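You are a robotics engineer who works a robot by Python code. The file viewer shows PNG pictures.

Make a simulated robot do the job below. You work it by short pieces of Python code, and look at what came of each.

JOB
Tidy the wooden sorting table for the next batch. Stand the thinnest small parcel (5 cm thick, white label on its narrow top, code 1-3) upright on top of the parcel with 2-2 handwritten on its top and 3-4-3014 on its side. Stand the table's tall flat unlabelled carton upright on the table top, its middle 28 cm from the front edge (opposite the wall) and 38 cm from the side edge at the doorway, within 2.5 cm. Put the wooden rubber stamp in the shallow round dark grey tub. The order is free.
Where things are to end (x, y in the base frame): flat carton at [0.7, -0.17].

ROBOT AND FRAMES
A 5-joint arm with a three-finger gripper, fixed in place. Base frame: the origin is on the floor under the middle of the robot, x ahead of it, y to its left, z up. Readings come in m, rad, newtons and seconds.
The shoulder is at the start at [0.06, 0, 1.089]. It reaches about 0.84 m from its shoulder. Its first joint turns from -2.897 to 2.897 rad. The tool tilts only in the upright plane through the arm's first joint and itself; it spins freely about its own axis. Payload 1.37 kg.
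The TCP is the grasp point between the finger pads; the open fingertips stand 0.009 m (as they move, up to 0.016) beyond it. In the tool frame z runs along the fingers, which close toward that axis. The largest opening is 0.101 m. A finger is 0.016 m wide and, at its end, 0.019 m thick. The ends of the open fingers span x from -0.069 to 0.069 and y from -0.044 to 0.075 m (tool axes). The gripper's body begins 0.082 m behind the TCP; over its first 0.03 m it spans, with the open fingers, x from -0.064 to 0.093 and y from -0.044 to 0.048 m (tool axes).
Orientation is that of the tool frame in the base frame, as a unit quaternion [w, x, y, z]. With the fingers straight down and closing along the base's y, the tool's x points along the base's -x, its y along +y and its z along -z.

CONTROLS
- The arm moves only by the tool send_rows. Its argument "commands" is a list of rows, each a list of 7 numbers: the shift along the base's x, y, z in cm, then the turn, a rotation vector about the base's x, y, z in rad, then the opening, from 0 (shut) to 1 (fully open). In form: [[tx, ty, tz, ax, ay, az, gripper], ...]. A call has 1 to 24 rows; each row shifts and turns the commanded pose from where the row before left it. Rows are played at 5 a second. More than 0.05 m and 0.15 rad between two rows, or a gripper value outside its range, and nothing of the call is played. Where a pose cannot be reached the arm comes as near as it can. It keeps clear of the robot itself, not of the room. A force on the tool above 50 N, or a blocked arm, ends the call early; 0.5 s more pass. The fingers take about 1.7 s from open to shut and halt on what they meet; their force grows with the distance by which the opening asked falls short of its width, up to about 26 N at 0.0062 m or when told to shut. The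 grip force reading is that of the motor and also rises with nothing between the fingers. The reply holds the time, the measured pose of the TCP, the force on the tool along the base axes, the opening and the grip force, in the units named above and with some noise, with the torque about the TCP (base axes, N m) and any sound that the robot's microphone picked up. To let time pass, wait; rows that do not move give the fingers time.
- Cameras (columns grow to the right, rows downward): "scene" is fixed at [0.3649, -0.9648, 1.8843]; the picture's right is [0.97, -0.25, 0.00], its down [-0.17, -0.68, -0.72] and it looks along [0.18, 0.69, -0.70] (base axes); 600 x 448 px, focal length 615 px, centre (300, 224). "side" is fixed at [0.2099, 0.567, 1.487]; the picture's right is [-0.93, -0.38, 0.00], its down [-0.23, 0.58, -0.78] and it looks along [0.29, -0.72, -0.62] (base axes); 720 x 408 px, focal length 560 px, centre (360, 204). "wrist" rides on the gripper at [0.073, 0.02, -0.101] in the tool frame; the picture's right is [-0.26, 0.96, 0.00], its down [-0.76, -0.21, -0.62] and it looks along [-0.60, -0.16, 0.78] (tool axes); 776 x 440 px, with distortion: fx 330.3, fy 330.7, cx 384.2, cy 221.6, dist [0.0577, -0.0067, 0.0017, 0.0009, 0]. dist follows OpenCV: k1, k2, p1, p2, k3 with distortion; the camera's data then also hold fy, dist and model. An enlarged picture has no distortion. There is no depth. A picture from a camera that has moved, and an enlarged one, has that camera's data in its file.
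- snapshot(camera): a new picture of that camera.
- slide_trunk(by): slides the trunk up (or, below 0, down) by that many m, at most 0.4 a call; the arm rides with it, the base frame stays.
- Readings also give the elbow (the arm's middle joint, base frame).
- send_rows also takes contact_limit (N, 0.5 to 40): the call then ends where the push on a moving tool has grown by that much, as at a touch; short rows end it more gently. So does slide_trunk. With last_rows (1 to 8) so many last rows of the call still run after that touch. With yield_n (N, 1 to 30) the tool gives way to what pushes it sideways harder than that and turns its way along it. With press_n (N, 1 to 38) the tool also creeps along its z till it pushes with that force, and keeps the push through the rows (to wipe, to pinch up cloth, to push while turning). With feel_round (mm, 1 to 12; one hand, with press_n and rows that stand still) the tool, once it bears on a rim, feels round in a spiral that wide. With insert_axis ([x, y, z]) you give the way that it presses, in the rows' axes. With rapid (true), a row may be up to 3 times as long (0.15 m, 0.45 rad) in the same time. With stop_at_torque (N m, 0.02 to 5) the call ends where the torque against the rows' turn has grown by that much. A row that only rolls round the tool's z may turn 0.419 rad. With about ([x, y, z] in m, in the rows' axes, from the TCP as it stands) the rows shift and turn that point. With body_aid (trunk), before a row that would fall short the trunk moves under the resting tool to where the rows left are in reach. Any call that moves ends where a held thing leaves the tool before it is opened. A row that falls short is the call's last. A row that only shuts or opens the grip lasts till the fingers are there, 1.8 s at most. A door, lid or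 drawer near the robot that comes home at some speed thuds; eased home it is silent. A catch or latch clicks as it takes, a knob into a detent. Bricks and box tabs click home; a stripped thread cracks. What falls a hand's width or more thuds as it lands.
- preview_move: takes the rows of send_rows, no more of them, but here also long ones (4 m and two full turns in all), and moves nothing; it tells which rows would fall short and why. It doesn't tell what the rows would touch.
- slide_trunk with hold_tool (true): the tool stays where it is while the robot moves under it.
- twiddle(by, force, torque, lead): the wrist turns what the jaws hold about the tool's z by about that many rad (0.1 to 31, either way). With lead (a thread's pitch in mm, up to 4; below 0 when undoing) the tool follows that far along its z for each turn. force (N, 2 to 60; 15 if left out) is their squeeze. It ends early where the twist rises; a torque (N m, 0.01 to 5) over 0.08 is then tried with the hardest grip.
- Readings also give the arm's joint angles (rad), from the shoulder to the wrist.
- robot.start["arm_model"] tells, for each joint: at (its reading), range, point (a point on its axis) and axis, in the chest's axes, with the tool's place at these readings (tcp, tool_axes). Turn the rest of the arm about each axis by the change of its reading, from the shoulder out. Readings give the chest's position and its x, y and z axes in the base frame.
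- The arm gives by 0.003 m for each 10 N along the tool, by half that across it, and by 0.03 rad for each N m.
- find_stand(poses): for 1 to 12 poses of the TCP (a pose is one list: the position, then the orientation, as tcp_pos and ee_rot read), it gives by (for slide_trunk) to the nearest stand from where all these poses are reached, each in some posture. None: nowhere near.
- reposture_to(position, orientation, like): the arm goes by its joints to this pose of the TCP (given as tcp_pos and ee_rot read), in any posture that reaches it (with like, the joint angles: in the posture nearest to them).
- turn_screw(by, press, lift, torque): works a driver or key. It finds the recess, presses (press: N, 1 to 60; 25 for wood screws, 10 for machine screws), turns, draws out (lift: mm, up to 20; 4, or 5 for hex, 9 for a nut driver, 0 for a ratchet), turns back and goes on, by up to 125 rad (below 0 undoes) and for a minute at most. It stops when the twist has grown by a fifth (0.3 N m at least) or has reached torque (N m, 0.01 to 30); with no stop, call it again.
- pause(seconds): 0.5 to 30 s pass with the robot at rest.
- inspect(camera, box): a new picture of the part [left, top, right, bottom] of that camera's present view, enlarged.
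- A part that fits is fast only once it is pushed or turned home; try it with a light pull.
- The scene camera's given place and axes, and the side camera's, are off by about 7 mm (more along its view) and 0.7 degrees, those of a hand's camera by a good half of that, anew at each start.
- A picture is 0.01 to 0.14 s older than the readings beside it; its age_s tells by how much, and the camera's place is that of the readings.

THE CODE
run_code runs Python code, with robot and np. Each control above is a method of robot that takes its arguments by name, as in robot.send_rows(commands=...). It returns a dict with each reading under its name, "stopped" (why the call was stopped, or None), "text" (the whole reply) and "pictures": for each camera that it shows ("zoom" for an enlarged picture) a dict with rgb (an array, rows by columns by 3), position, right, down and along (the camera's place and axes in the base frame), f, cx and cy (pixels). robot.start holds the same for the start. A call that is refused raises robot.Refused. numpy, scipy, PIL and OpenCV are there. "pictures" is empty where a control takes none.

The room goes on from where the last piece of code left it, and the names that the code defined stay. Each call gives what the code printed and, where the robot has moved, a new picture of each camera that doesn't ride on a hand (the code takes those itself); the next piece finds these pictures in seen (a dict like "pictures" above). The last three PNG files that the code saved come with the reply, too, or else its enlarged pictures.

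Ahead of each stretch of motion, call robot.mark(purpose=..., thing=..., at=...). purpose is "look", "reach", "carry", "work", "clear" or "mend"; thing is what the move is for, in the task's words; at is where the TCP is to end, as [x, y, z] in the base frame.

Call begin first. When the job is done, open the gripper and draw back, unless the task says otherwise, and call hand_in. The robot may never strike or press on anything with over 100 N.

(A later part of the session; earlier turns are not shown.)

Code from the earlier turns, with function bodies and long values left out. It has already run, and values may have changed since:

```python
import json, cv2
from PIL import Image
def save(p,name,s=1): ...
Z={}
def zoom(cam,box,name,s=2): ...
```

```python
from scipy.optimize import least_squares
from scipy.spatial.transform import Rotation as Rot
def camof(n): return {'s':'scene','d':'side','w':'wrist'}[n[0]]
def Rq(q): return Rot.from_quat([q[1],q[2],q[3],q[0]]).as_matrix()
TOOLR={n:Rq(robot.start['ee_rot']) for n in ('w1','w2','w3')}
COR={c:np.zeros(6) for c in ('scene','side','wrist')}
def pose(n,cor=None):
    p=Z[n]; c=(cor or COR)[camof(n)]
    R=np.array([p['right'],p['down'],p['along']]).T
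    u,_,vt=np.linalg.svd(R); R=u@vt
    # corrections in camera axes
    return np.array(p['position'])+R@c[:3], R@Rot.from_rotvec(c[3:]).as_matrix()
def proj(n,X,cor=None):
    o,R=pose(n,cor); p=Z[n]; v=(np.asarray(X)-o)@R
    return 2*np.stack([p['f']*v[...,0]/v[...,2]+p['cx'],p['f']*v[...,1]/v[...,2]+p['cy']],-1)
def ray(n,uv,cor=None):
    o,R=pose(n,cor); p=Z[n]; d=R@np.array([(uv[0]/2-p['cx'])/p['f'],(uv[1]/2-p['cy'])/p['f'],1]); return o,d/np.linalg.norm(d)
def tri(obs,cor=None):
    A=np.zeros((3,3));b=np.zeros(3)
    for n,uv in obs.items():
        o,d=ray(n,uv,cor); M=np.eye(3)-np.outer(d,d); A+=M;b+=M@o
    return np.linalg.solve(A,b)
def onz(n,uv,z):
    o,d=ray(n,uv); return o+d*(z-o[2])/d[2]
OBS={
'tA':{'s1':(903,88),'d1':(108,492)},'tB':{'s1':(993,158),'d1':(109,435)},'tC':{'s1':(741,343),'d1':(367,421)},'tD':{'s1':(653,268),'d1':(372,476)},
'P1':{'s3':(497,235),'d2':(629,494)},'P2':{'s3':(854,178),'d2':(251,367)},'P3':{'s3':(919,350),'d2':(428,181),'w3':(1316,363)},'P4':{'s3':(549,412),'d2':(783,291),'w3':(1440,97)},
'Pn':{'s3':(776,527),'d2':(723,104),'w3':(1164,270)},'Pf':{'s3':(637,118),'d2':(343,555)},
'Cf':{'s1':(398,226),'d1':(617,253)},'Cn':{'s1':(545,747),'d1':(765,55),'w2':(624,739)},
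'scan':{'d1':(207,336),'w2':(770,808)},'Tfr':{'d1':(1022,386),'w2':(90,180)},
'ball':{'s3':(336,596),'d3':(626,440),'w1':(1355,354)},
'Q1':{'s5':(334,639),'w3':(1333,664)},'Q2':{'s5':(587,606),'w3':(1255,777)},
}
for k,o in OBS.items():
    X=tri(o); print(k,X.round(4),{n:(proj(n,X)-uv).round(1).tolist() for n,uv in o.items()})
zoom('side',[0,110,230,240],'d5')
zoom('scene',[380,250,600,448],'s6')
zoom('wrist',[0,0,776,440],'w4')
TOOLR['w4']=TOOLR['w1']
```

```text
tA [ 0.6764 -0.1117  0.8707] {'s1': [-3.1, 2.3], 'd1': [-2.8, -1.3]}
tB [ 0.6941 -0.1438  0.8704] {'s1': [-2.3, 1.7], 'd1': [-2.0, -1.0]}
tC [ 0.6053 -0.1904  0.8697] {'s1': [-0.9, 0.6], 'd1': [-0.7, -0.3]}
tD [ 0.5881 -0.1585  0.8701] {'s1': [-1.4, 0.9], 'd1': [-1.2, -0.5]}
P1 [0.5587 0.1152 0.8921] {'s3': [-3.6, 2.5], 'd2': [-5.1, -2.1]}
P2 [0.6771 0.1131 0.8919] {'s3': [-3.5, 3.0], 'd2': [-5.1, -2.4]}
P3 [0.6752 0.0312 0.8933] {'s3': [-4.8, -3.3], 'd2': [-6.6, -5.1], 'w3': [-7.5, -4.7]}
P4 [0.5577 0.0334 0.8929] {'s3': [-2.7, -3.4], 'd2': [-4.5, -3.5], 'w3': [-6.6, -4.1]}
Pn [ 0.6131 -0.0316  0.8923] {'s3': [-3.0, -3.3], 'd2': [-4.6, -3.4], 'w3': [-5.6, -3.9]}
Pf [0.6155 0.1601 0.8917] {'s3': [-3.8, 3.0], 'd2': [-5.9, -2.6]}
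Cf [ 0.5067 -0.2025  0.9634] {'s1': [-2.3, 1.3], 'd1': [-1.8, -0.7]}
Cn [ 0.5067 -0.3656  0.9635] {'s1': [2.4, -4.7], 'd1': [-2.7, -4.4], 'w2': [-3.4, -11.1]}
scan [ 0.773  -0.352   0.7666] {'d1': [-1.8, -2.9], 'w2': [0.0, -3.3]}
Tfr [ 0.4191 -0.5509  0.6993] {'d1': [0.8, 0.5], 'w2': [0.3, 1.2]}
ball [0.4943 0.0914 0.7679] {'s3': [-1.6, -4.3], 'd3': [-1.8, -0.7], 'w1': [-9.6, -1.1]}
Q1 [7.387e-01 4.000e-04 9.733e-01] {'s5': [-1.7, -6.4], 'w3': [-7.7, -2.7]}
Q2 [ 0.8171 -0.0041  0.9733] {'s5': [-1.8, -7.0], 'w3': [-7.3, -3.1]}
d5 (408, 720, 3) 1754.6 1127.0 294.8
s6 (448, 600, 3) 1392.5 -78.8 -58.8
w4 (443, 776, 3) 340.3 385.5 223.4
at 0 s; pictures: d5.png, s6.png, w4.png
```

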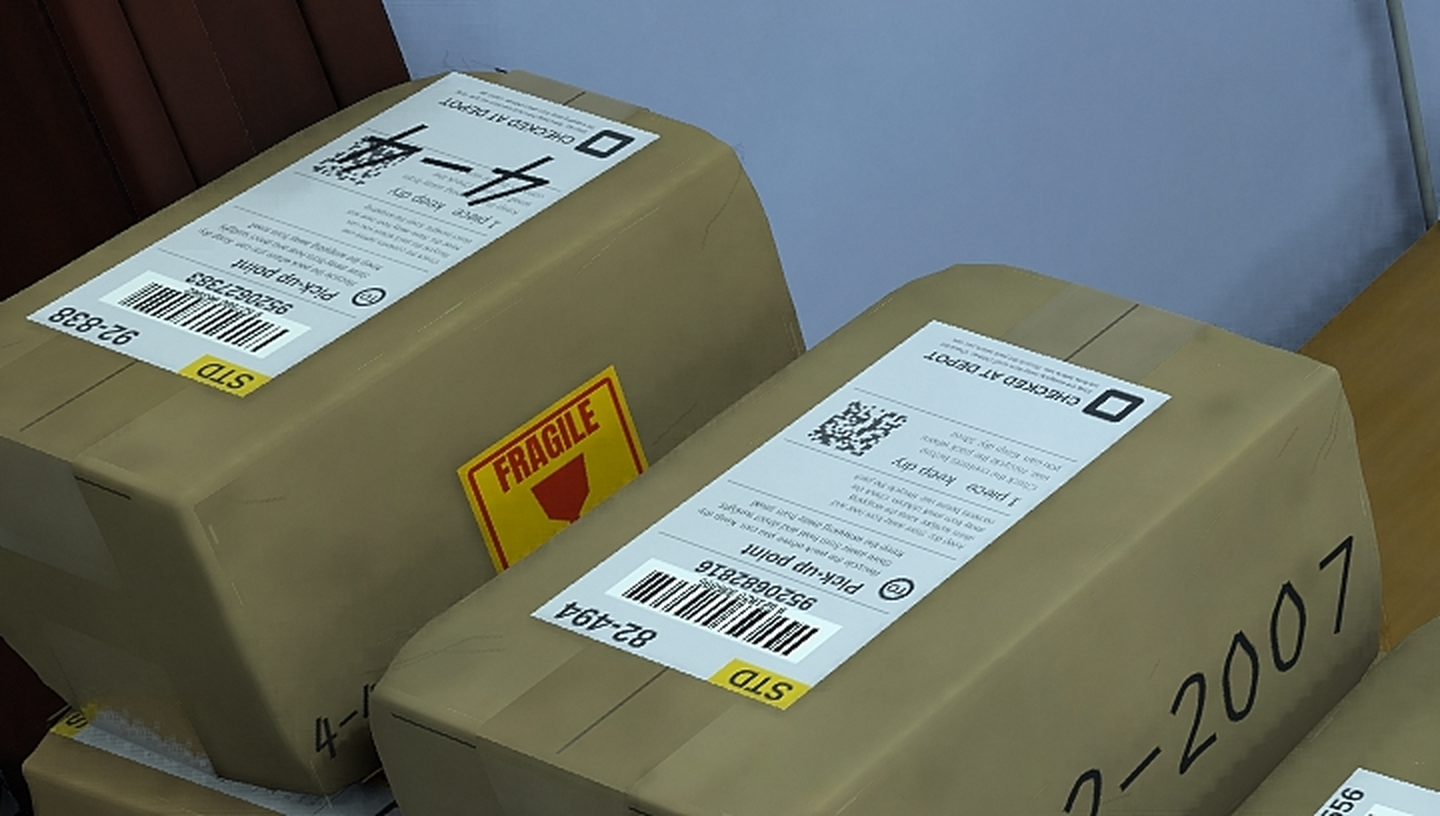

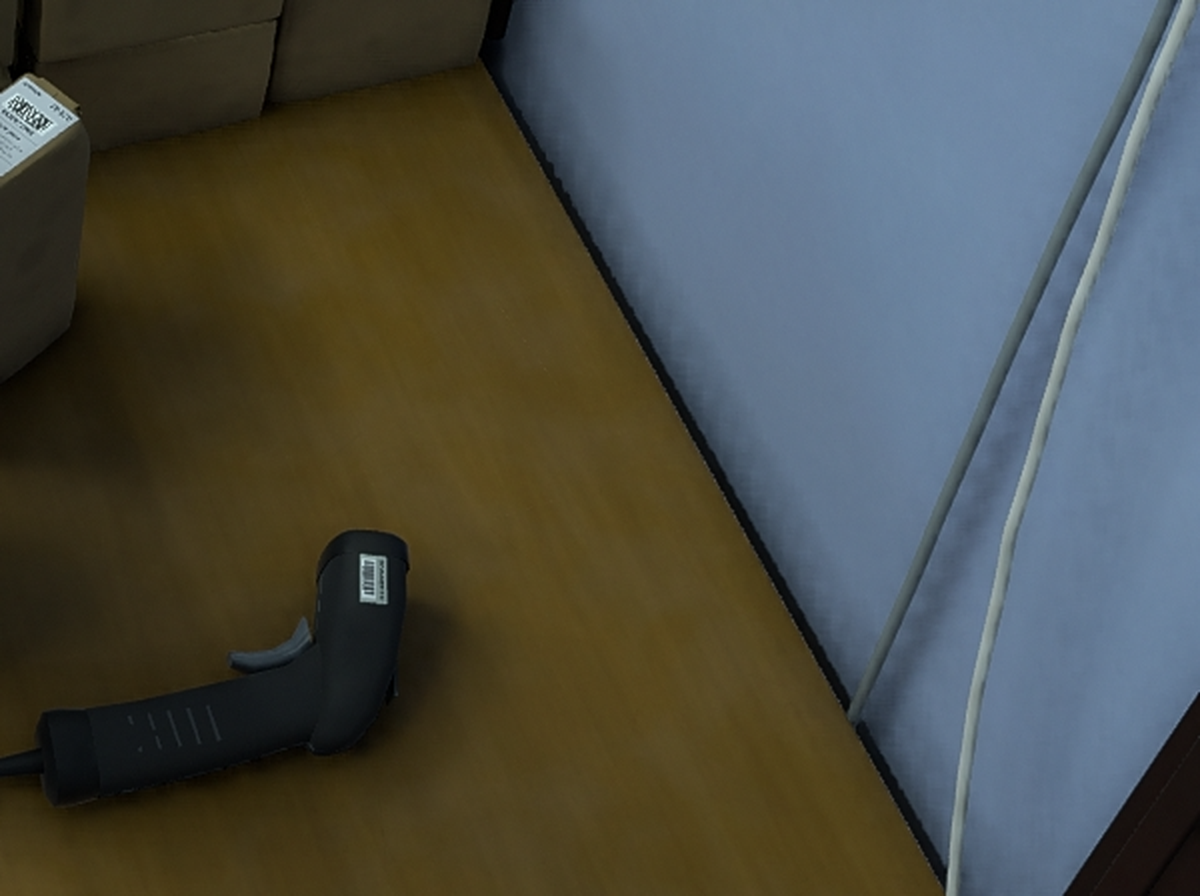

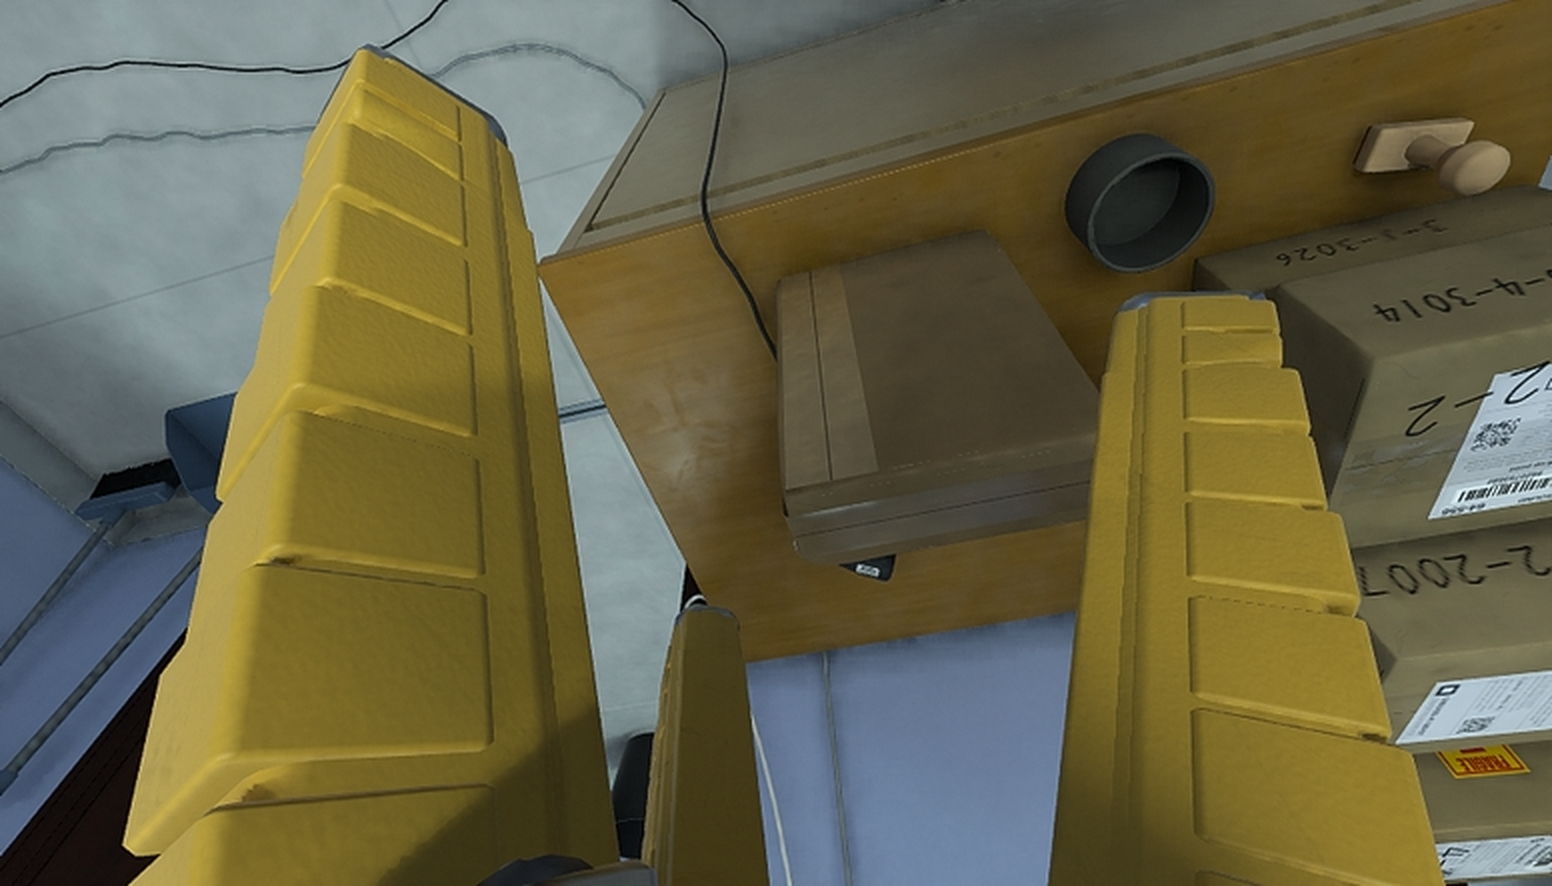

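```python
OBS['Q1']['d5']=(1171,397); OBS['Q2']['d5']=(934,320)
OBS['Q3']={'s5':(228,358),'d5':(785,710)}; OBS['Q4']={'s5':(463,330),'d5':(531,614)}
OBS['R1']={'s5':(701,201),'d5':(243,397)}; OBS['R2']={'s5':(923,176),'d5':(26,318)}; OBS['R3']={'s5':(1070,431),'d5':(452,72)}; OBS['R4']={'s5':(835,460),'d5':(660,135)}
OBS['scan']['s6']=(374,580)
T0=np.array(robot.start['tcp_pos'])
# fingers: base azimuth, lateral sign (ccw +)
FO=[('s4',210,-1,(331,800)),('s4',210,1,(372,842)),('s4',330,1,(1040,660)),('s4',330,-1,(1011,712)),
    ('d4',90,-1,(516,633)),('d4',90,1,(622,651)),('d4',210,-1,(1156,442)),('d4',330,1,(278,310)),
    ('w4',210,-1,(362,50)),('w4',90,1,(1275,304))]
def fcorner(az,s,g):
    a=np.radians(az); return T0+g[0]*np.array([np.cos(a),np.sin(a),0])+s*g[1]*np.array([-np.sin(a),np.cos(a),0])+[0,0,g[2]]
keys=list(OBS)
def unpack(x): return {'scene':x[0:6],'side':x[6:12],'wrist':x[12:18]},x[18:21],x[21:].reshape(-1,3)
def res(x):
    cor,g,X=unpack(x); r=[]
    for c,s in (('scene',1),('side',1),('wrist',.55)):
        r+=list(cor[c][:3]/(np.array([.005,.005,.008])*s))+list(cor[c][3:]/(.008*s))
    for k,P in zip(keys,X):
        for n,uv in OBS[k].items(): r+=list((proj(n,P,cor)-uv)/(3 if k=='ball' else 1.2))
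    for n,az,s,uv in FO: r+=list((proj(n,fcorner(az,s,g),cor)-uv)/5)
    D=dict(zip(keys,X))
    for grp in (['P1','P2','P3','P4','Pn','Pf'],['Q1','Q2','Q3','Q4'],['R1','R2','R3','R4'],['Cf','Cn'],['tA','tB','tC','tD']):
        z=np.array([D[k][2] for k in grp]); r+=list((z-z.mean())/.0006)
    return np.array(r)
x0=np.r_[np.zeros(18),.074,.008,0,np.ravel([tri(OBS[k]) for k in keys])]
s=least_squares(res,x0,x_scale=.01); cor,g,X=unpack(s.x); print(s.cost,{k:v.round(4) for k,v in cor.items()},g)
COR.update(cor); D=dict(zip(keys,X))
for k in keys: print(k,D[k].round(4),{n:(proj(n,D[k])-uv).round(1).tolist() for n,uv in OBS[k].items()})
for n,az,sg,uv in FO: print(n,az,sg,(proj(n,fcorner(az,sg,g))-uv).round(1))
```

```text
10.363806891103591 {'scene': array([ 0.0007, -0.0033,  0.0059, -0.003 ,  0.0001, -0.0049]), 'side': array([-0.004 , -0.0036, -0.0063, -0.0016,  0.0028, -0.0052]), 'wrist': array([-0.0016, -0.0004,  0.0042, -0.0004, -0.0004, -0.0021])} [0.07818605 0.0076092  0.00750217]
tA [ 0.6781 -0.1117  0.8711] {'s1': [-0.6, 0.5], 'd1': [-0.9, -0.3]}
tB [ 0.6957 -0.1437  0.871 ] {'s1': [-0.1, 0.1], 'd1': [-0.1, 0.0]}
tC [ 0.607  -0.191   0.8708] {'s1': [0.3, -0.3], 'd1': [0.5, -0.0]}
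tD [ 0.5899 -0.1593  0.8709] {'s1': [-0.0, -0.0], 'd1': [-0.0, -0.0]}
P1 [0.5605 0.1145 0.8907] {'s3': [-0.5, 0.4], 'd2': [-0.5, -0.1]}
P2 [0.6789 0.1134 0.8908] {'s3': [0.4, -0.2], 'd2': [0.3, 0.3]}
P3 [0.6772 0.0304 0.8909] {'s3': [-0.1, -0.1], 'd2': [-0.3, -0.1], 'w3': [-0.3, -0.5]}
P4 [0.5595 0.0317 0.8907] {'s3': [0.7, 0.1], 'd2': [0.7, 0.4], 'w3': [0.3, 0.3]}
Pn [ 0.6148 -0.0331  0.8906] {'s3': [0.4, 0.7], 'd2': [0.7, 0.5], 'w3': [0.8, 0.9]}
Pf [0.6173 0.1601 0.8903] {'s3': [-0.2, -0.3], 'd2': [-0.0, -0.3]}
Cf [ 0.5087 -0.204   0.965 ] {'s1': [-0.3, 0.2], 'd1': [-0.5, -0.0]}
Cn [ 0.5079 -0.3669  0.9648] {'s1': [-0.1, 0.1], 'd1': [-0.5, -0.8], 'w2': [0.1, -0.4]}
scan [ 0.7759 -0.3547  0.7639] {'d1': [-0.4, -0.2], 'w2': [-0.5, -0.4], 's6': [-0.2, -0.3]}
Tfr [ 0.4187 -0.5504  0.7033] {'d1': [1.0, 0.6], 'w2': [0.2, 0.9]}
ball [0.4958 0.0898 0.765 ] {'s3': [-1.0, -1.1], 'd3': [0.2, 0.4], 'w1': [-0.6, 0.6]}
Q1 [ 7.393e-01 -3.000e-04  9.708e-01] {'s5': [0.6, -0.7], 'w3': [0.1, -0.2], 'd5': [0.6, 0.1]}
Q2 [ 0.8171 -0.005   0.9711] {'s5': [-0.2, -0.3], 'w3': [-0.4, -0.4], 'd5': [-0.2, -0.1]}
Q3 [0.7473 0.1352 0.9709] {'s5': [-0.5, 0.4], 'd5': [-0.4, -0.3]}
Q4 [0.8249 0.1307 0.9712] {'s5': [0.5, -0.3], 'd5': [0.4, 0.4]}
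R1 [0.8993 0.1271 1.0111] {'s5': [-0.3, 0.5], 'd5': [-0.3, -0.2]}
R2 [0.973  0.1225 1.0111] {'s5': [-0.1, 0.3], 'd5': [-0.1, -0.0]}
R3 [ 0.9653 -0.007   1.0109] {'s5': [0.2, -0.4], 'd5': [0.3, 0.2]}
R4 [ 0.8916 -0.0029  1.011 ] {'s5': [0.0, -0.1], 'd5': [0.0, 0.0]}
s4 210 -1 [-0.1 -3.6]
s4 210 1 [ 1.2 -0.5]
s4 330 1 [-0.7 -2.4]
s4 330 -1 [1.3 2.9]
d4 90 -1 [2.4 0.9]
d4 90 1 [-2.3 -0.1]
d4 210 -1 [-2.2  1.1]
d4 330 1 [-1.1 -1. ]
w4 210 -1 [-2.5  0. ]
w4 90 1 [-0.8 -2.2]
at 0 s; pictures: none, as the robot has not moved
```

```python
ZT=0.70
for n,uv in [('s2',(445,768)),('s2',(655,722)),('d1',(672,792)),('d1',(545,755)),('d1',(797,575)),('w2',(587,208)),('w2',(1012,103)),('s2',(500,768)),('s2',(618,740))]: print('carton',n,onz(n,uv,ZT).round(4))
for n,uv in [('s1',(724,699)),('s1',(976,503)),('d1',(404,790)),('d2',(1019,303))]: print('thin',n,onz(n,uv,ZT).round(4))
for n,uv in [('s3',(84,543)),('d1',(63,165)),('d1',(1022,386)),('s6',(480,60)),('s6',(946,893))]: print('table',n,onz(n,uv,ZT).round(4))
for n,uv in [('s3',(303,786)),('s3',(390,783)),('d3',(610,676)),('d3',(527,625)),('d3',(741,522)),('w1',(1062,238)),('w1',(1018,345))]: print('stamp',n,onz(n,uv,ZT).round(4))
for n,uv in [('s3',(393,163)),('s3',(875,82)),('s3',(1037,495)),('s3',(515,585)),('d2',(627,665)),('d2',(85,475))]: print('2-2',n,onz(n,uv,.89).round(4))
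for n,uv in [('s5',(113,308)),('s5',(265,722)),('s5',(675,670))]: print('4-2',n,onz(n,uv,.97).round(4))
for n,uv in [('s1',(550,333)),('s1',(625,325)),('s1',(1010,215)),('s1',(1199,180)),('s6',(260,116)),('s6',(270,103))]: print('stack base',n,onz(n,uv,ZT).round(4))
# tub rim
rim={'d2':[(1091,410),(1218,317),(1344,408),(1220,498)],'w1':[(275,530),(520,312),(633,428),(390,648)],'s1':[(122,462),(255,336),(240,556)]}
def rr(x):
    return [np.linalg.norm(onz(n,uv,x[2])[:2]-x[:2])-x[3] for n in rim for uv in rim[n]]
s=least_squares(rr,[.5,-.1,.75,.04]); print('tub',s.x.round(4),np.round(s.fun,4)); TUB=s.x
for n,w in (('s3',96),('d3',118)):
    o,R=pose(n); print('ball d',w/2/Z[n]['f']*((D['ball']-o)@R[:,2]))
def boxpts(c,size,yaw,z0):
    R=Rot.from_euler('z',yaw).as_matrix()
    return np.array([[c[0],c[1],z0]+R@np.array([a*size[0]/2,b*size[1]/2,h*size[2]]) for h in (0,1) for a,b in ((-1,-1),(1,-1),(1,1),(-1,1))])
E=[(0,1),(1,2),(2,3),(3,0),(4,5),(5,6),(6,7),(7,4),(0,4),(1,5),(2,6),(3,7)]
def draw(n,boxes,out,pts=(),gain=1.5):
    im=cv2.resize(np.clip(np.asarray(Z[n]['rgb'])*gain,0,255).astype(np.uint8),None,fx=2,fy=2,interpolation=cv2.INTER_CUBIC)
    for b in boxes:
        P=proj(n,b)
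        for i,j in E: cv2.line(im,tuple(np.round(P[i]).astype(int).tolist()),tuple(np.round(P[j]).astype(int).tolist()),(0,255,0),1,cv2.LINE_AA)
    for p in pts: cv2.circle(im,tuple(np.round(proj(n,p)).astype(int).tolist()),2,(255,0,0),-1)
    Image.fromarray(im).save(out)
tc=np.mean([D[k] for k in ('tA','tB','tC','tD')],0); tv=D['tA']+D['tB']-D['tC']-D['tD']; tyaw=np.arctan2(tv[1],tv[0]); print(tc,np.degrees(tyaw))
cc=(D['Cf']+D['Cn'])/2; cv=D['Cf']-D['Cn']; cyaw=np.arctan2(cv[1],cv[0]); print(cc,np.degrees(cyaw))
B=[boxpts(tc,(.12,.05,.17),tyaw,ZT),boxpts(cc,(.17,.06,.265),cyaw,ZT)]
draw('s1',B,'o1.png');draw('d1',B,'o2.png');draw('s2',B,'o3.png')
```

```text
carton s2 [ 0.4787 -0.366   0.7   ]
carton s2 [ 0.5379 -0.367   0.7   ]
carton d1 [ 0.4809 -0.2087  0.7   ]
carton d1 [ 0.5394 -0.2092  0.7   ]
carton d1 [ 0.478  -0.3668  0.7   ]
carton w2 [ 0.4816 -0.3677  0.7   ]
carton w2 [ 0.4827 -0.2025  0.7   ]
carton s2 [ 0.4933 -0.3697  0.7   ]
carton s2 [ 0.5266 -0.3696  0.7   ]
thin s1 [ 0.6055 -0.1927  0.7   ]
thin s1 [ 0.7022 -0.1414  0.7   ]
thin d1 [ 0.5862 -0.1665  0.7   ]
thin d2 [ 0.5866 -0.1664  0.7   ]
table s3 [0.4212 0.1975 0.7   ]
table d1 [ 0.9829 -0.5572  0.7   ]
table d1 [ 0.4202 -0.5554  0.7   ]
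table s6 [ 0.9856 -0.0196  0.7   ]
table s6 [ 0.9855 -0.5301  0.7   ]
stamp s3 [0.4764 0.0661 0.7   ]
stamp s3 [0.5053 0.0603 0.7   ]
stamp d3 [0.4901 0.119  0.7   ]
stamp d3 [0.5186 0.1133 0.7   ]
stamp d3 [0.4781 0.0599 0.7   ]
stamp w1 [0.4793 0.0656 0.7   ]
stamp w1 [0.5051 0.0614 0.7   ]
2-2 s3 [0.5352 0.1577 0.89  ]
2-2 s3 [0.6983 0.1588 0.89  ]
2-2 s3 [ 0.6949 -0.0383  0.89  ]
2-2 s3 [ 0.5339 -0.0365  0.89  ]
2-2 d2 [0.5321 0.1634 0.89  ]
2-2 d2 [0.6958 0.1625 0.89  ]
4-2 s5 [0.7195 0.1702 0.97  ]
4-2 s5 [ 0.7086 -0.0295  0.97  ]
4-2 s5 [ 0.833  -0.0373  0.97  ]
stack base s1 [ 0.5879 -0.0424  0.7   ]
stack base s1 [ 0.6125 -0.0451  0.7   ]
stack base s1 [ 0.7492 -0.0312  0.7   ]
stack base s1 [ 0.8157 -0.0321  0.7   ]
stack base s6 [ 0.8492 -0.0287  0.7   ]
stack base s6 [ 0.858 -0.021  0.7  ]
tub [ 0.4817 -0.1012  0.75    0.0418] [ 0.0002 -0.0002  0.0002 -0.0002  0.0001  0.     -0.0001 -0.0001 -0.0001
  0.0002  0.    ]
ball d 0.031968948850458576
ball d 0.031630246463265455
[ 0.64269948 -0.15142782  0.87094663] 28.189003061624625
[ 0.5082856  -0.28545072  0.96491177] 89.74079680146879
at 0 s; pictures: o1.png, o2.png, o3.png
```

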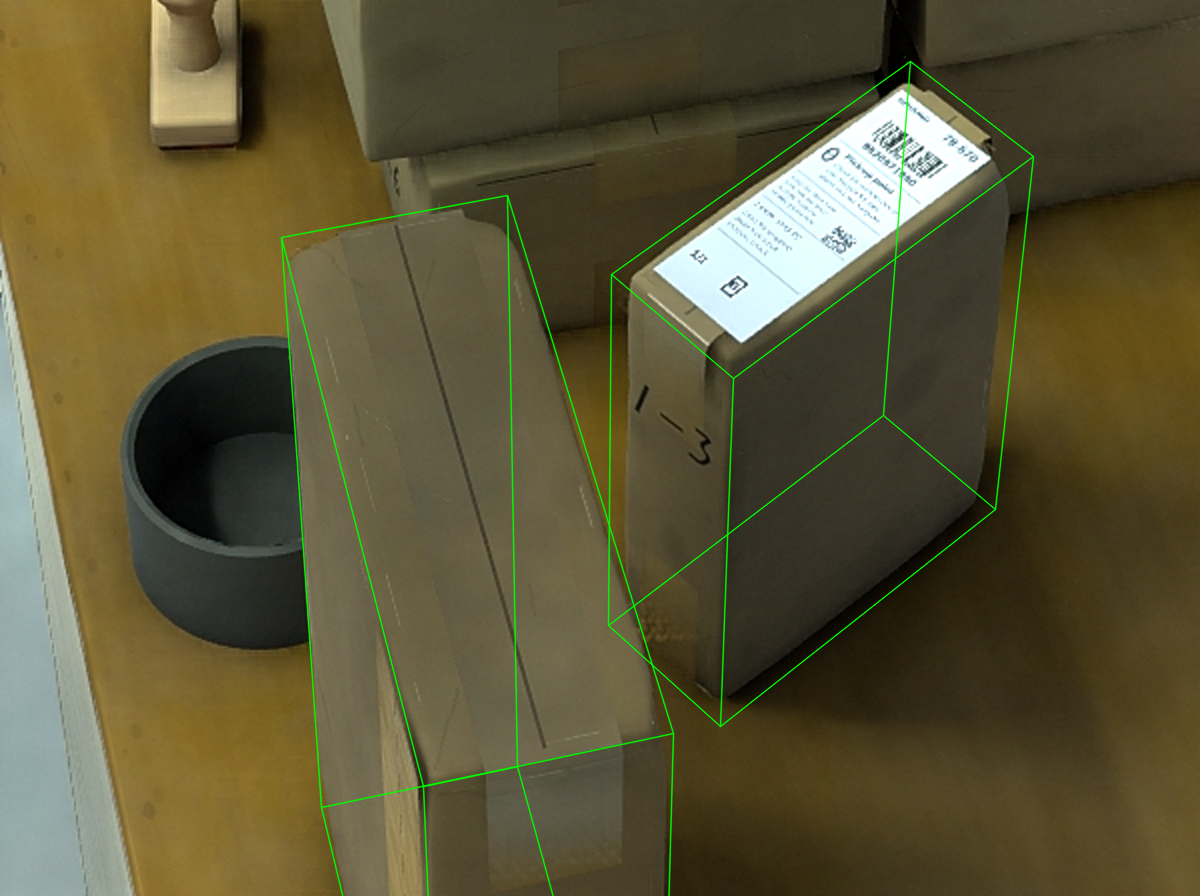

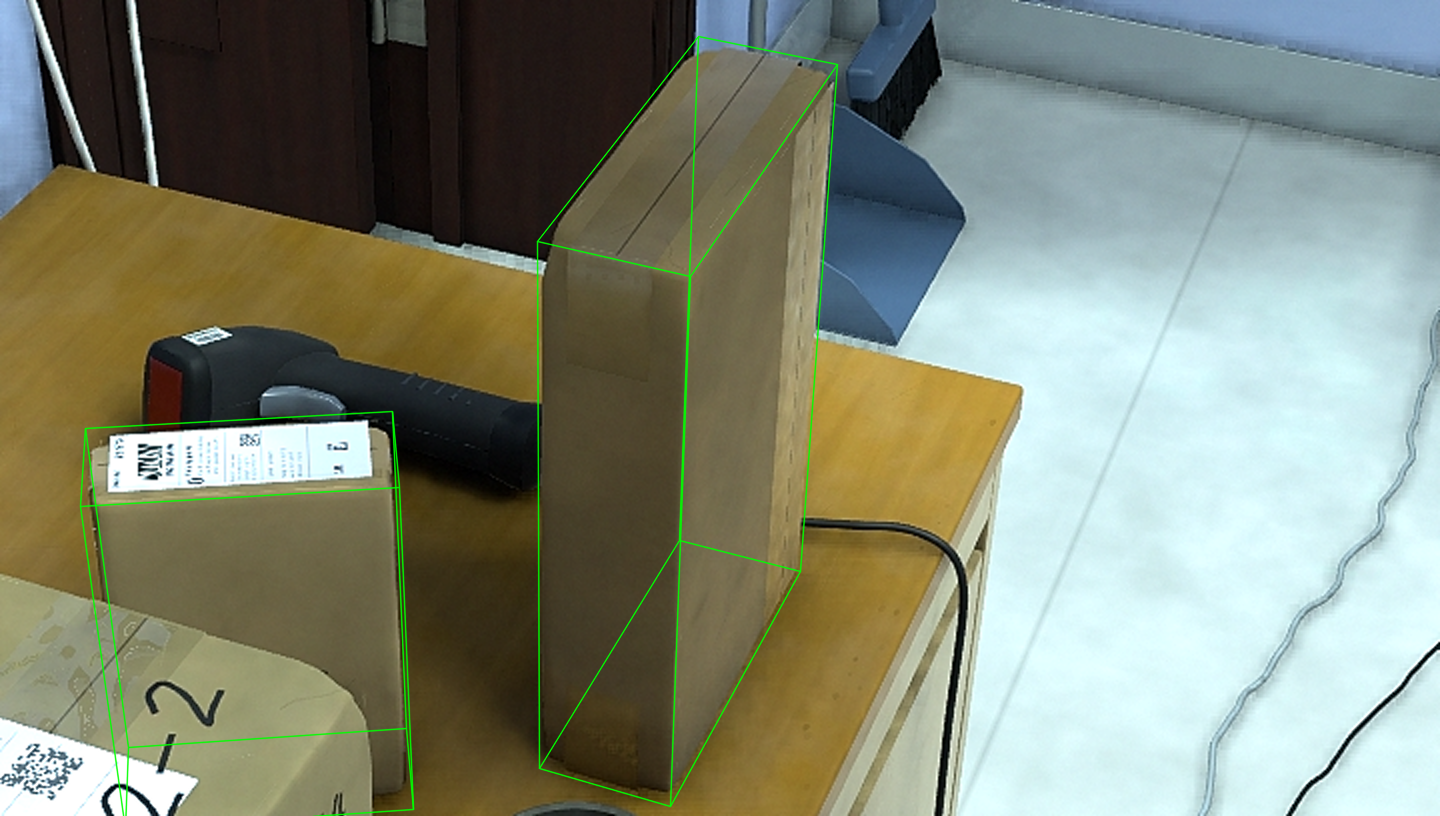

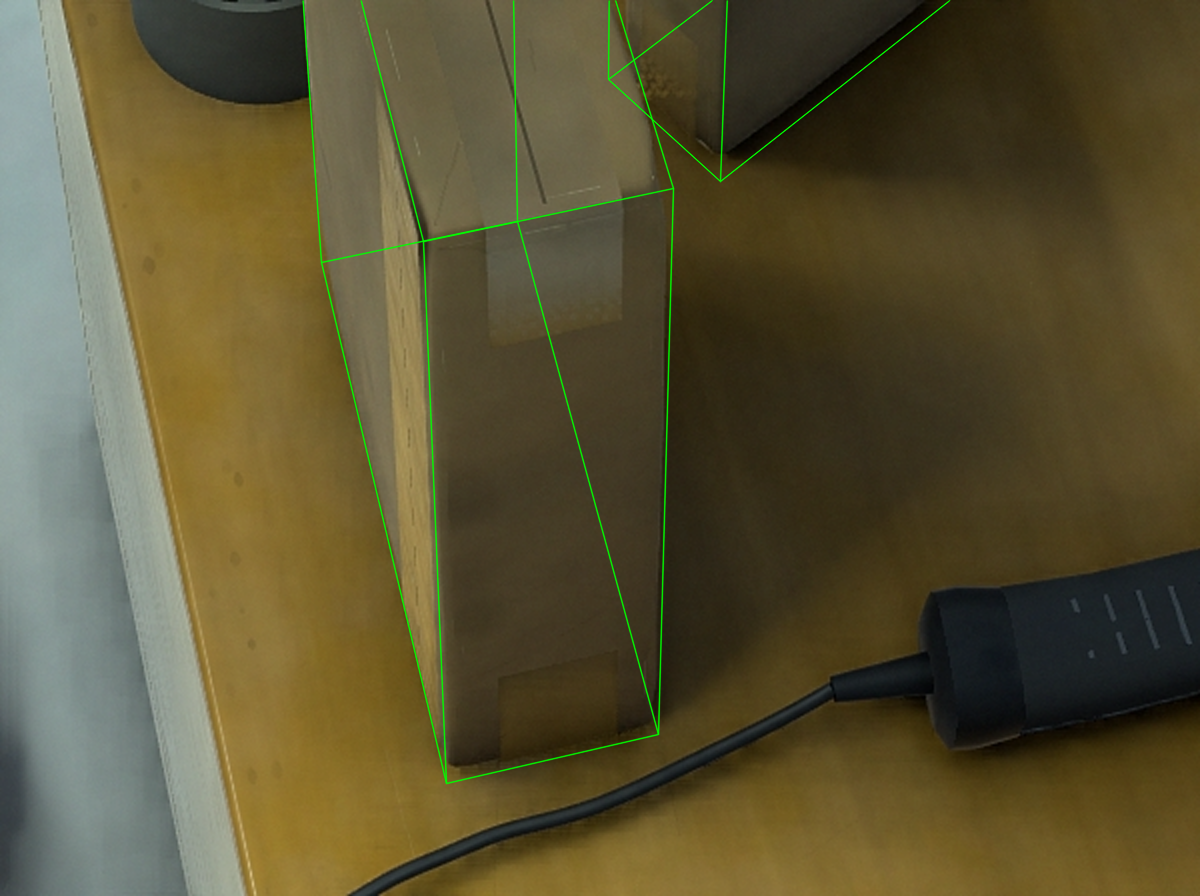

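```python
def fside(n,uv,az,lat,T=T0):
    a=np.radians(az); er=np.array([np.cos(a),np.sin(a),0]); et=np.array([-np.sin(a),np.cos(a),0])
    o,d=ray(n,uv); t=(lat-(o-T)@et)/(d@et); P=o+t*d-T; return round(P@er,4),round(P[2],4)
for uv in [(449,815),(455,808),(472,742),(476,738),(527,503),(372,842),(432,515),(441,484),(380,851)]: print('A',uv,fside('s4',uv,210,.008))
for uv in [(940,718),(893,662),(887,658),(745,455),(1011,712),(825,440)]: print('B',uv,fside('s4',uv,330,-.008))
for uv in [(1115,312),(1108,368),(1102,375),(1050,880),(1275,304),(1415,755),(1140,292)]: print('C',uv,fside('w4',uv,90,.008))
for uv in [(1020,495),(1000,400),(918,20),(1156,442),(1088,0)]: print('A',uv,fside('d4',uv,210,-.008))
for uv in [(1005,485),(975,378),(893,15)]: print('A far',uv,fside('d4',uv,210,.008),fside('d4',uv,210,.006))
for uv in [(405,378),(460,295),(622,0)]: print('B far',uv,fside('d4',uv,330,-.008),fside('d4',uv,330,-.006))
zoom('wrist',[280,260,440,440],'w5')
zoom('scene',[60,150,260,300],'s7')
zoom('wrist',[130,0,330,160],'w6')
```

```text
A (449, 815) (np.float64(0.062), np.float64(0.0011))
A (455, 808) (np.float64(0.0604), np.float64(0.002))
A (472, 742) (np.float64(0.0532), np.float64(0.0172))
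A (476, 738) (np.float64(0.0521), np.float64(0.0176))
A (527, 503) (np.float64(0.0292), np.float64(0.0716))
A (372, 842) (np.float64(0.0786), np.float64(0.0081))
A (432, 515) (np.float64(0.0483), np.float64(0.084))
A (441, 484) (np.float64(0.0449), np.float64(0.0904))
A (380, 851) (np.float64(0.0776), np.float64(0.0041))
B (940, 718) (np.float64(0.0618), np.float64(0.001))
B (893, 662) (np.float64(0.0533), np.float64(0.0166))
B (887, 658) (np.float64(0.0521), np.float64(0.0175))
B (745, 455) (np.float64(0.0291), np.float64(0.0736))
B (1011, 712) (np.float64(0.0782), np.float64(0.009))
B (825, 440) (np.float64(0.0473), np.float64(0.084))
C (1115, 312) (np.float64(0.058), np.float64(0.0012))
C (1108, 368) (np.float64(0.0517), np.float64(0.0154))
C (1102, 375) (np.float64(0.0503), np.float64(0.0168))
C (1050, 880) (np.float64(0.0237), np.float64(0.0794))
C (1275, 304) (np.float64(0.0776), np.float64(0.0087))
C (1415, 755) (np.float64(0.0533), np.float64(0.0733))
C (1140, 292) (np.float64(0.0635), np.float64(-0.003))
A (1020, 495) (np.float64(0.0572), np.float64(0.0001))
A (1000, 400) (np.float64(0.0504), np.float64(0.0162))
A (918, 20) (np.float64(0.0244), np.float64(0.0772))
A (1156, 442) (np.float64(0.0783), np.float64(0.0078))
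A (1088, 0) (np.float64(0.0509), np.float64(0.0791))
A far (1005, 485) (np.float64(0.0622), np.float64(-0.0053)) (np.float64(0.0612), np.float64(-0.0044))
A far (975, 378) (np.float64(0.0532), np.float64(0.0132)) (np.float64(0.0522), np.float64(0.0141))
A far (893, 15) (np.float64(0.0275), np.float64(0.0724)) (np.float64(0.0266), np.float64(0.0731))
B far (405, 378) (np.float64(0.0618), np.float64(-0.003)) (np.float64(0.0602), np.float64(-0.0019))
B far (460, 295) (np.float64(0.0528), np.float64(0.0142)) (np.float64(0.0512), np.float64(0.0151))
B far (622, 0) (np.float64(0.0295), np.float64(0.0689)) (np.float64(0.028), np.float64(0.0697))
w5 (443, 776, 3) 837.7 448.7 -96.7
s7 (448, 600, 3) 1838.1 718.1 221.0
w6 (443, 776, 3) 932.8 811.7 612.0
at 0 s; pictures: w5.png, s7.png, w6.png
```

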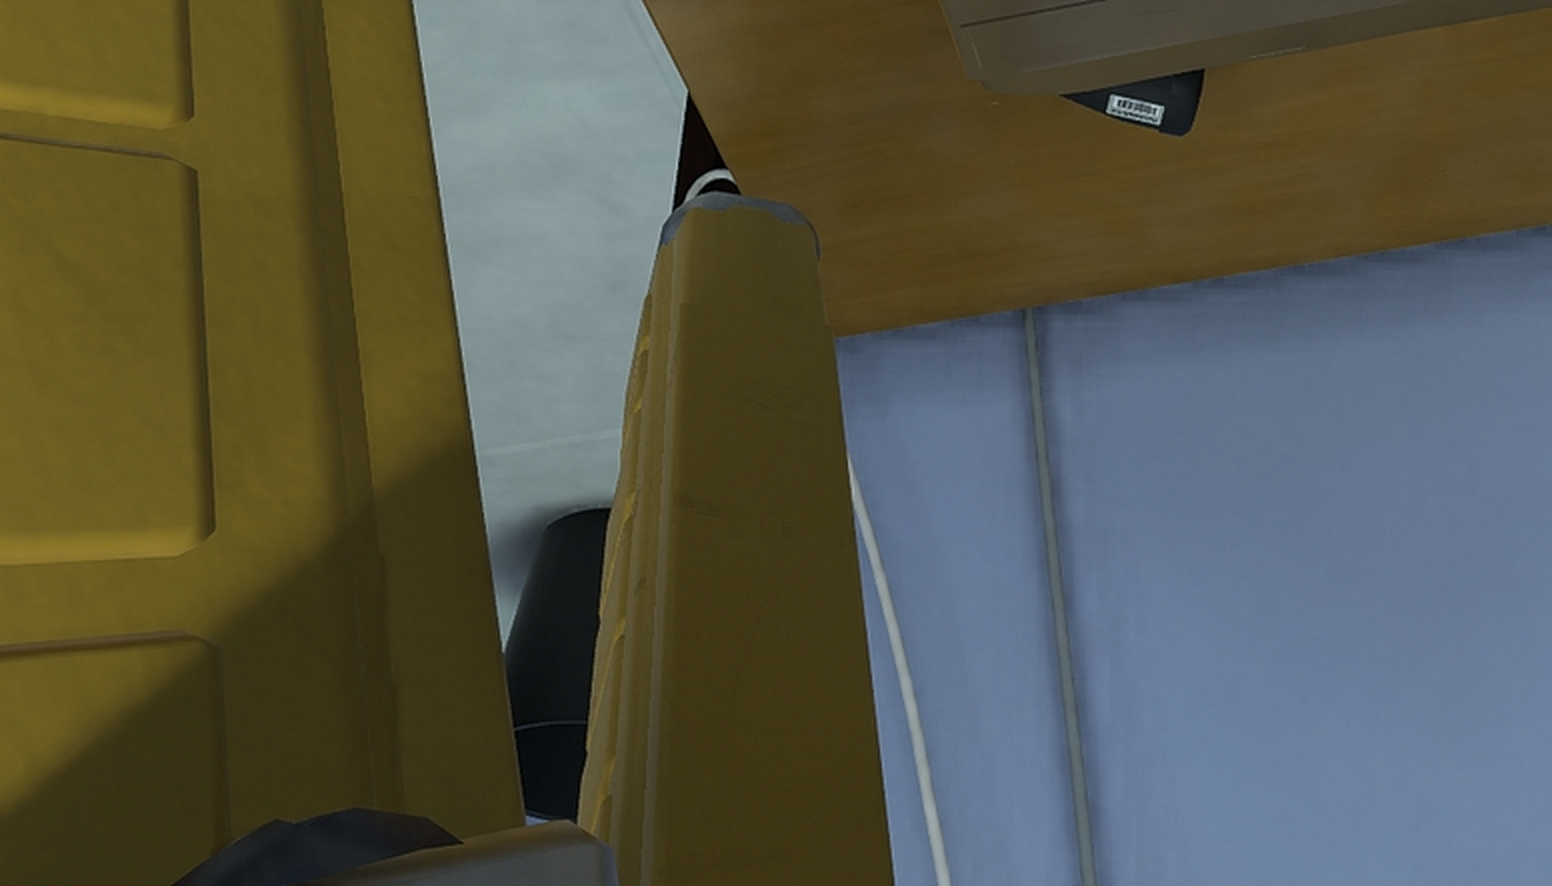

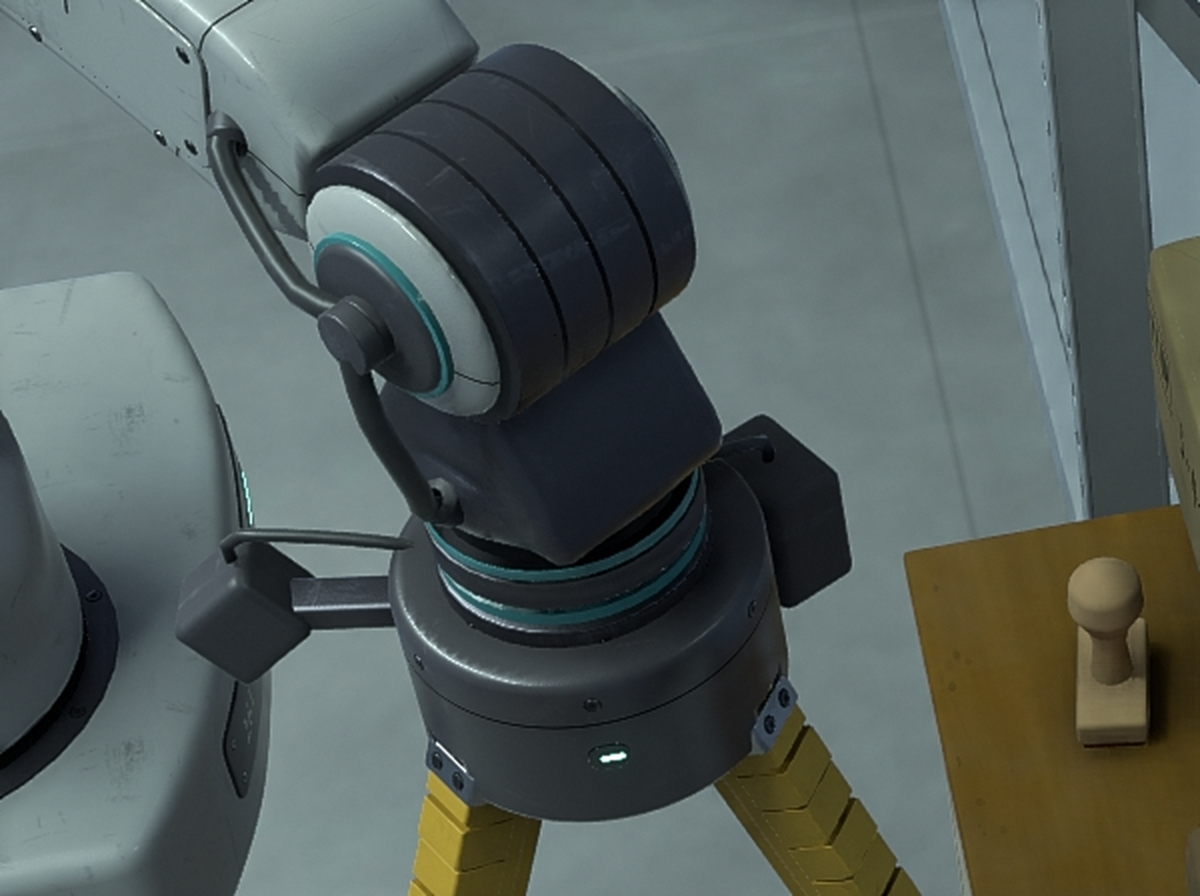

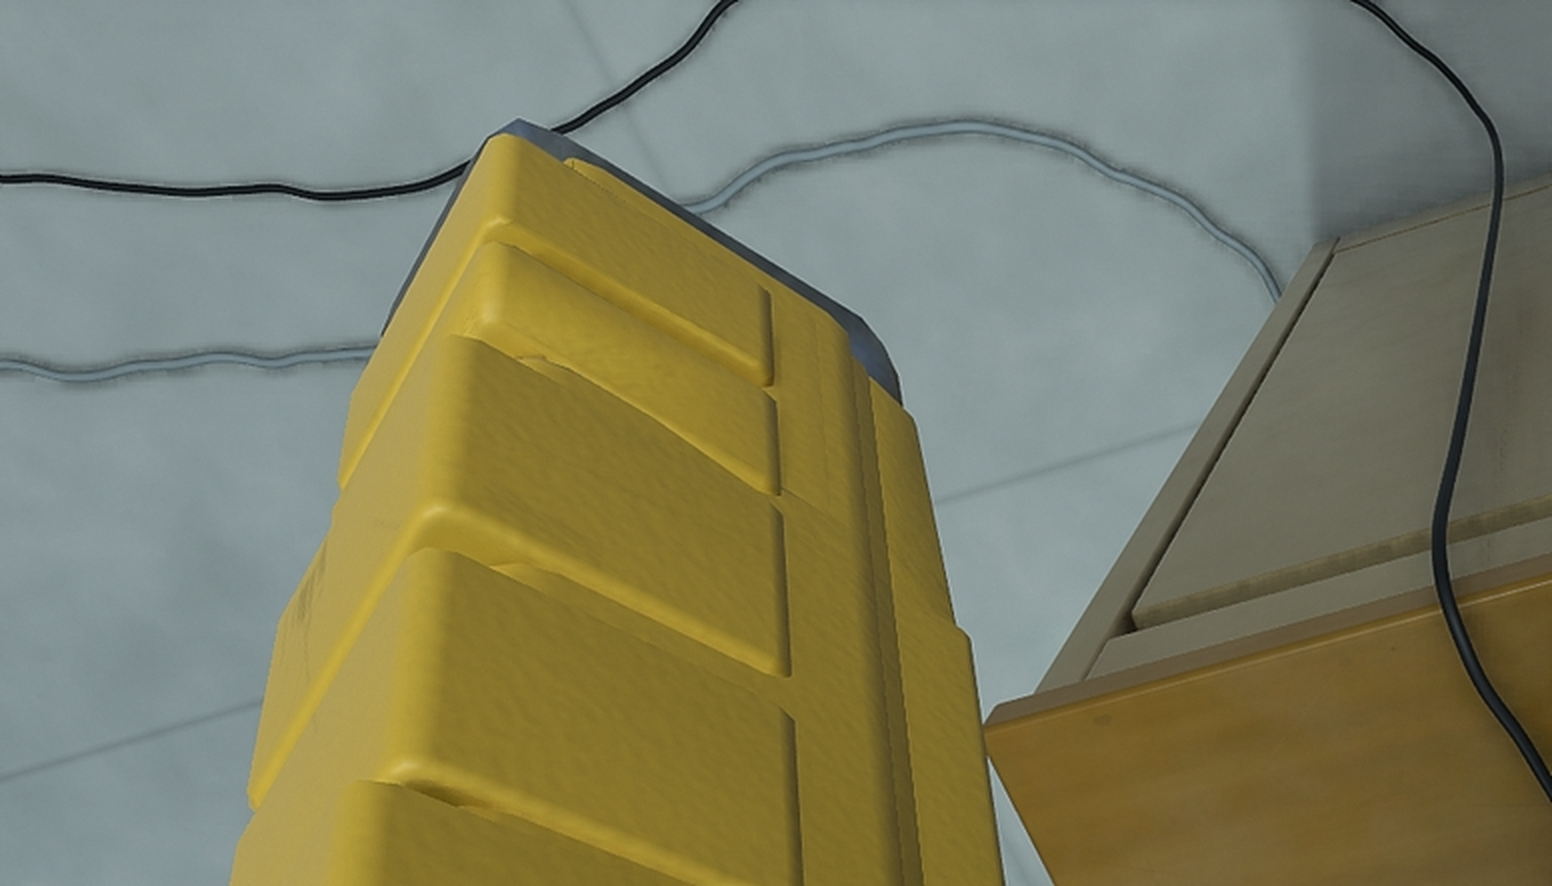

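```python
from scipy.interpolate import BSpline
AX=np.array([.0591,-.0001]); R0=Rq([0,0,1,0])
def azof(p): return np.arctan2(p[1]-AX[1],p[0]-AX[0])
def Rof(s):  # s = x,y,z,tilt,roll(,opening)
    return (Rot.from_euler('z',azof(s))*Rot.from_euler('y',-s[3])*Rot.from_euler('z',s[4])).as_matrix()@R0
def quat(R): q=Rot.from_matrix(R).as_quat(); return [q[3],q[0],q[1],q[2]]
FA=np.radians([90,210,330])
def fline(i,th,lat):
    er=np.array([np.cos(FA[i]),np.sin(FA[i]),0]); et=np.array([-er[1],er[0],0])
    return .019*er+lat*et+[0,0,-.091], np.sin(th)*er+[0,0,np.cos(th)]
def th_of(op): return np.arcsin((op*.101/2-.019)/.0805)
def slab(s,th,c,nrm,ztop):
    # where each finger's inner edge crosses the box's top plane: (along normal, along length, tool z)
    R=Rof(s); out=[]; lng=np.array([-nrm[1],nrm[0],0])
    for i in range(3):
        cand=[]
        for lat in (-.007,.007):
            o,d=fline(i,th,lat); O=s[:3]+R@o; Dd=R@d; t=(ztop-O[2])/Dd[2]; P=O+t*Dd-c
            cand.append((P@nrm,P@lng,(o+t*d)[2]))
        out.append(min(cand) if i==0 else max(cand))
    return np.array(out)
def solve_grasp(c,naz,t,tilt,zc):
    nrm=np.array([np.cos(naz),np.sin(naz),0])
    def f(x):
        s=np.r_[x[:3],tilt,x[3]]; o=slab(s,x[4],c,nrm,c[2])
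        return [o[0,0]-t/2,o[1,0]+t/2,o[2,0]+t/2,o[0,1]/2+(o[1,1]+o[2,1])/4,o[:,2].max()-zc]
    x=least_squares(f,np.r_[c,naz-np.pi/2-azof(c),.2]).x; s=np.r_[x[:3],tilt,x[3]]
    return s,x[4],slab(s,x[4],c,nrm,c[2]),nrm
def hand_pts(op):
    th=th_of(op); P=[]
    for i in range(3):
        er=np.array([np.cos(FA[i]),np.sin(FA[i]),0]); nn=np.cos(th)*er+[0,0,-np.sin(th)]
        for lat in (-.008,.008):
            o,d=fline(i,th,lat)
            for L in np.linspace(0,.107,12):
                for k in (0,.027-.008*L/.107): P.append(o+L*d+k*nn)
    nf=len(P)
    for a in np.linspace(0,2*np.pi,24,endpoint=False):
        for z,r in ((-.082,.046),(-.1,.046),(-.12,.046),(-.14,.046),(-.17,.055),(-.2,.06),(-.235,.07),(-.27,.06)): P.append([r*np.cos(a),r*np.sin(a),z])
    for z in (-.082,-.1,-.125):
        for xy in ((.093,.005),(.093,.02),(.088,.04),(.06,.035),(.06,0),(-.064,.048),(-.064,.015),(-.03,.048)): P.append([*xy,z])
    return np.array(P),nf
WORLD={'carton':((.5083,-.2855),(.17,.06,.265),cyaw,.70),'thin':((.6427,-.1514),(.115,.046,.17),tyaw,.70),
 '2-2':((.615,.062),(.168,.205,.19),0,.70),'low':((.62,.07),(.165,.24,.09),0,.70),'4-2':((.778,.066),(.135,.21,.27),-.058,.70),'4-4':((.935,.075),(.125,.18,.31),-.058,.70),
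 'table':((.70,-.175),(.57,.75,.7),0,0),'scanner':((.70,-.37),(.2,.1,.065),0,.7),'shelf':((.75,.5),(.5,.56,2),0,0)}
def sdist(P,b):
    c,sz,yaw,z0=b; Q=(P-[c[0],c[1],z0+sz[2]/2])@Rot.from_euler('z',yaw).as_matrix(); q=np.abs(Q)-np.array(sz)/2
    return np.linalg.norm(np.maximum(q,0),axis=1)+np.minimum(q.max(1),0)
def clear(S,held=None,skip=()):
    out={}
    for j,s in enumerate(S):
        P=hand_pts(max(s[5],.3))[0]
        if held is not None: P=np.vstack([P,held])
        P=s[:3]+P@Rof(s).T
        for k,b in WORLD.items():
            if k in skip: continue
            d=sdist(P,b).min()
            if d<out.get(k,(.08,))[0]: out[k]=(round(float(d),4),j)
    return out
def curve(ctrl,vmax=.04,wmax=.13,nmin=3):
    C=np.array(ctrl,float); k=min(3,len(C)-1); n=len(C)
    sp=BSpline(np.r_[np.zeros(k),np.linspace(0,1,n-k+1),np.ones(k)],C,k); u=np.linspace(0,1,400); S=sp(u)
    Rs=Rot.from_matrix([Rof(s) for s in S])
    ds=np.maximum(np.linalg.norm(np.diff(S[:,:3],axis=0),axis=1)/vmax,(Rs[1:]*Rs[:-1].inv()).magnitude()/wmax); L=np.r_[0,np.cumsum(ds+1e-9)]
    N=nmin
    while True:
        i=np.arange(N); w=np.minimum(1,np.minimum(i+1,N-i)/3.)
        if w.sum()>=L[-1]: break
        N+=1
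    return sp(np.interp(np.r_[0,np.cumsum(w)]/w.sum()*L[-1],L,u))
def rows_of(S):
    return [[*((b[:3]-a[:3])*100).tolist(),*Rot.from_matrix(Rof(b)@Rof(a).T).as_rotvec().tolist(),float(np.clip(b[5],0,1))] for a,b in zip(S[:-1],S[1:])]
def wristd(s,sh): 
    w=s[:3]-.235*Rof(s)[:,2]; return np.linalg.norm(w-[*AX,sh])
CUR=np.r_[T0,0,-azof(T0),1.]
tcc=np.array([.6427,-.1514,.870])
G1,th1,o,n1=solve_grasp(tcc,tyaw+np.pi/2,.046,np.radians(6),-.006)
print(G1.round(4),np.degrees(th1),o.round(4),wristd(G1,1.089)); print(slab(G1,th_of(.88),tcc,n1,.87).round(4))
up=lambda s,h,op: np.r_[s[:2],s[2]+h,s[3:5],op]
S=curve([CUR,np.r_[.55,-.21,1.09,G1[3]*.8,G1[4],.9],np.r_[G1[0]-.005,G1[1]+.002,1.03,G1[3:5],.88],up(G1,.045,.88)])
print(len(S),clear(S),max(wristd(s,1.089) for s in S)); print(clear(curve([S[-1],up(G1,0,.88)])))
print(robot.preview_move(commands=rows_of(S)+[[0,0,-4.5,0,0,0,.88]])['text'])
ccc=np.array([.5083,-.2855,.965])
for tl in (16,18,20,22):
    G3,th3,o,n3=solve_grasp(ccc,cyaw+np.pi/2,.06,np.radians(tl),0)
    print(tl,G3.round(4),np.degrees(th3),o.round(4).tolist())
```

```text
[ 0.6521 -0.1601  0.8606  0.1047  0.7658] 11.10719143375578 [[ 0.023   0.004  -0.0125]
 [-0.023  -0.0381 -0.006 ]
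 [-0.023   0.03   -0.0112]] 0.5896642748628185
[[ 0.0335  0.0042 -0.0133]
 [-0.029  -0.0486 -0.0048]
 [-0.0285  0.0394 -0.0115]]
15 {'carton': (0.0251, 14), 'thin': (0.0249, 14), '2-2': (0.0543, 14), '4-2': (0.0602, 14)} 0.5921987077303432
{'carton': (0.02, 3), 'thin': (0.0053, 3), '2-2': (0.0539, 3), '4-2': (0.0573, 3), 'low': (0.0759, 3)}
every row is in reach
16 [ 0.5232 -0.2905  0.9545  0.2793  2.084 ] 18.006038974065707 [[0.03, -0.0062, -0.0223], [-0.03, -0.038, -0.0128], [-0.03, 0.0504, -0.0]]
18 [ 0.5237 -0.291   0.9531  0.3142  2.0761] 18.3292543525906 [[0.03, -0.0067, -0.0252], [-0.03, -0.0379, -0.0145], [-0.03, 0.0513, -0.0]]
20 [ 0.5242 -0.2915  0.9518  0.3491  2.0675] 18.652412455362597 [[0.03, -0.0073, -0.0282], [-0.03, -0.0377, -0.0162], [-0.03, 0.0522, -0.0]]
22 [ 0.5248 -0.292   0.9504  0.384   2.0583] 18.975680455488977 [[0.03, -0.0079, -0.0312], [-0.03, -0.0374, -0.0179], [-0.03, 0.0532, -0.0]]
at 0 s; pictures: scene, side
```

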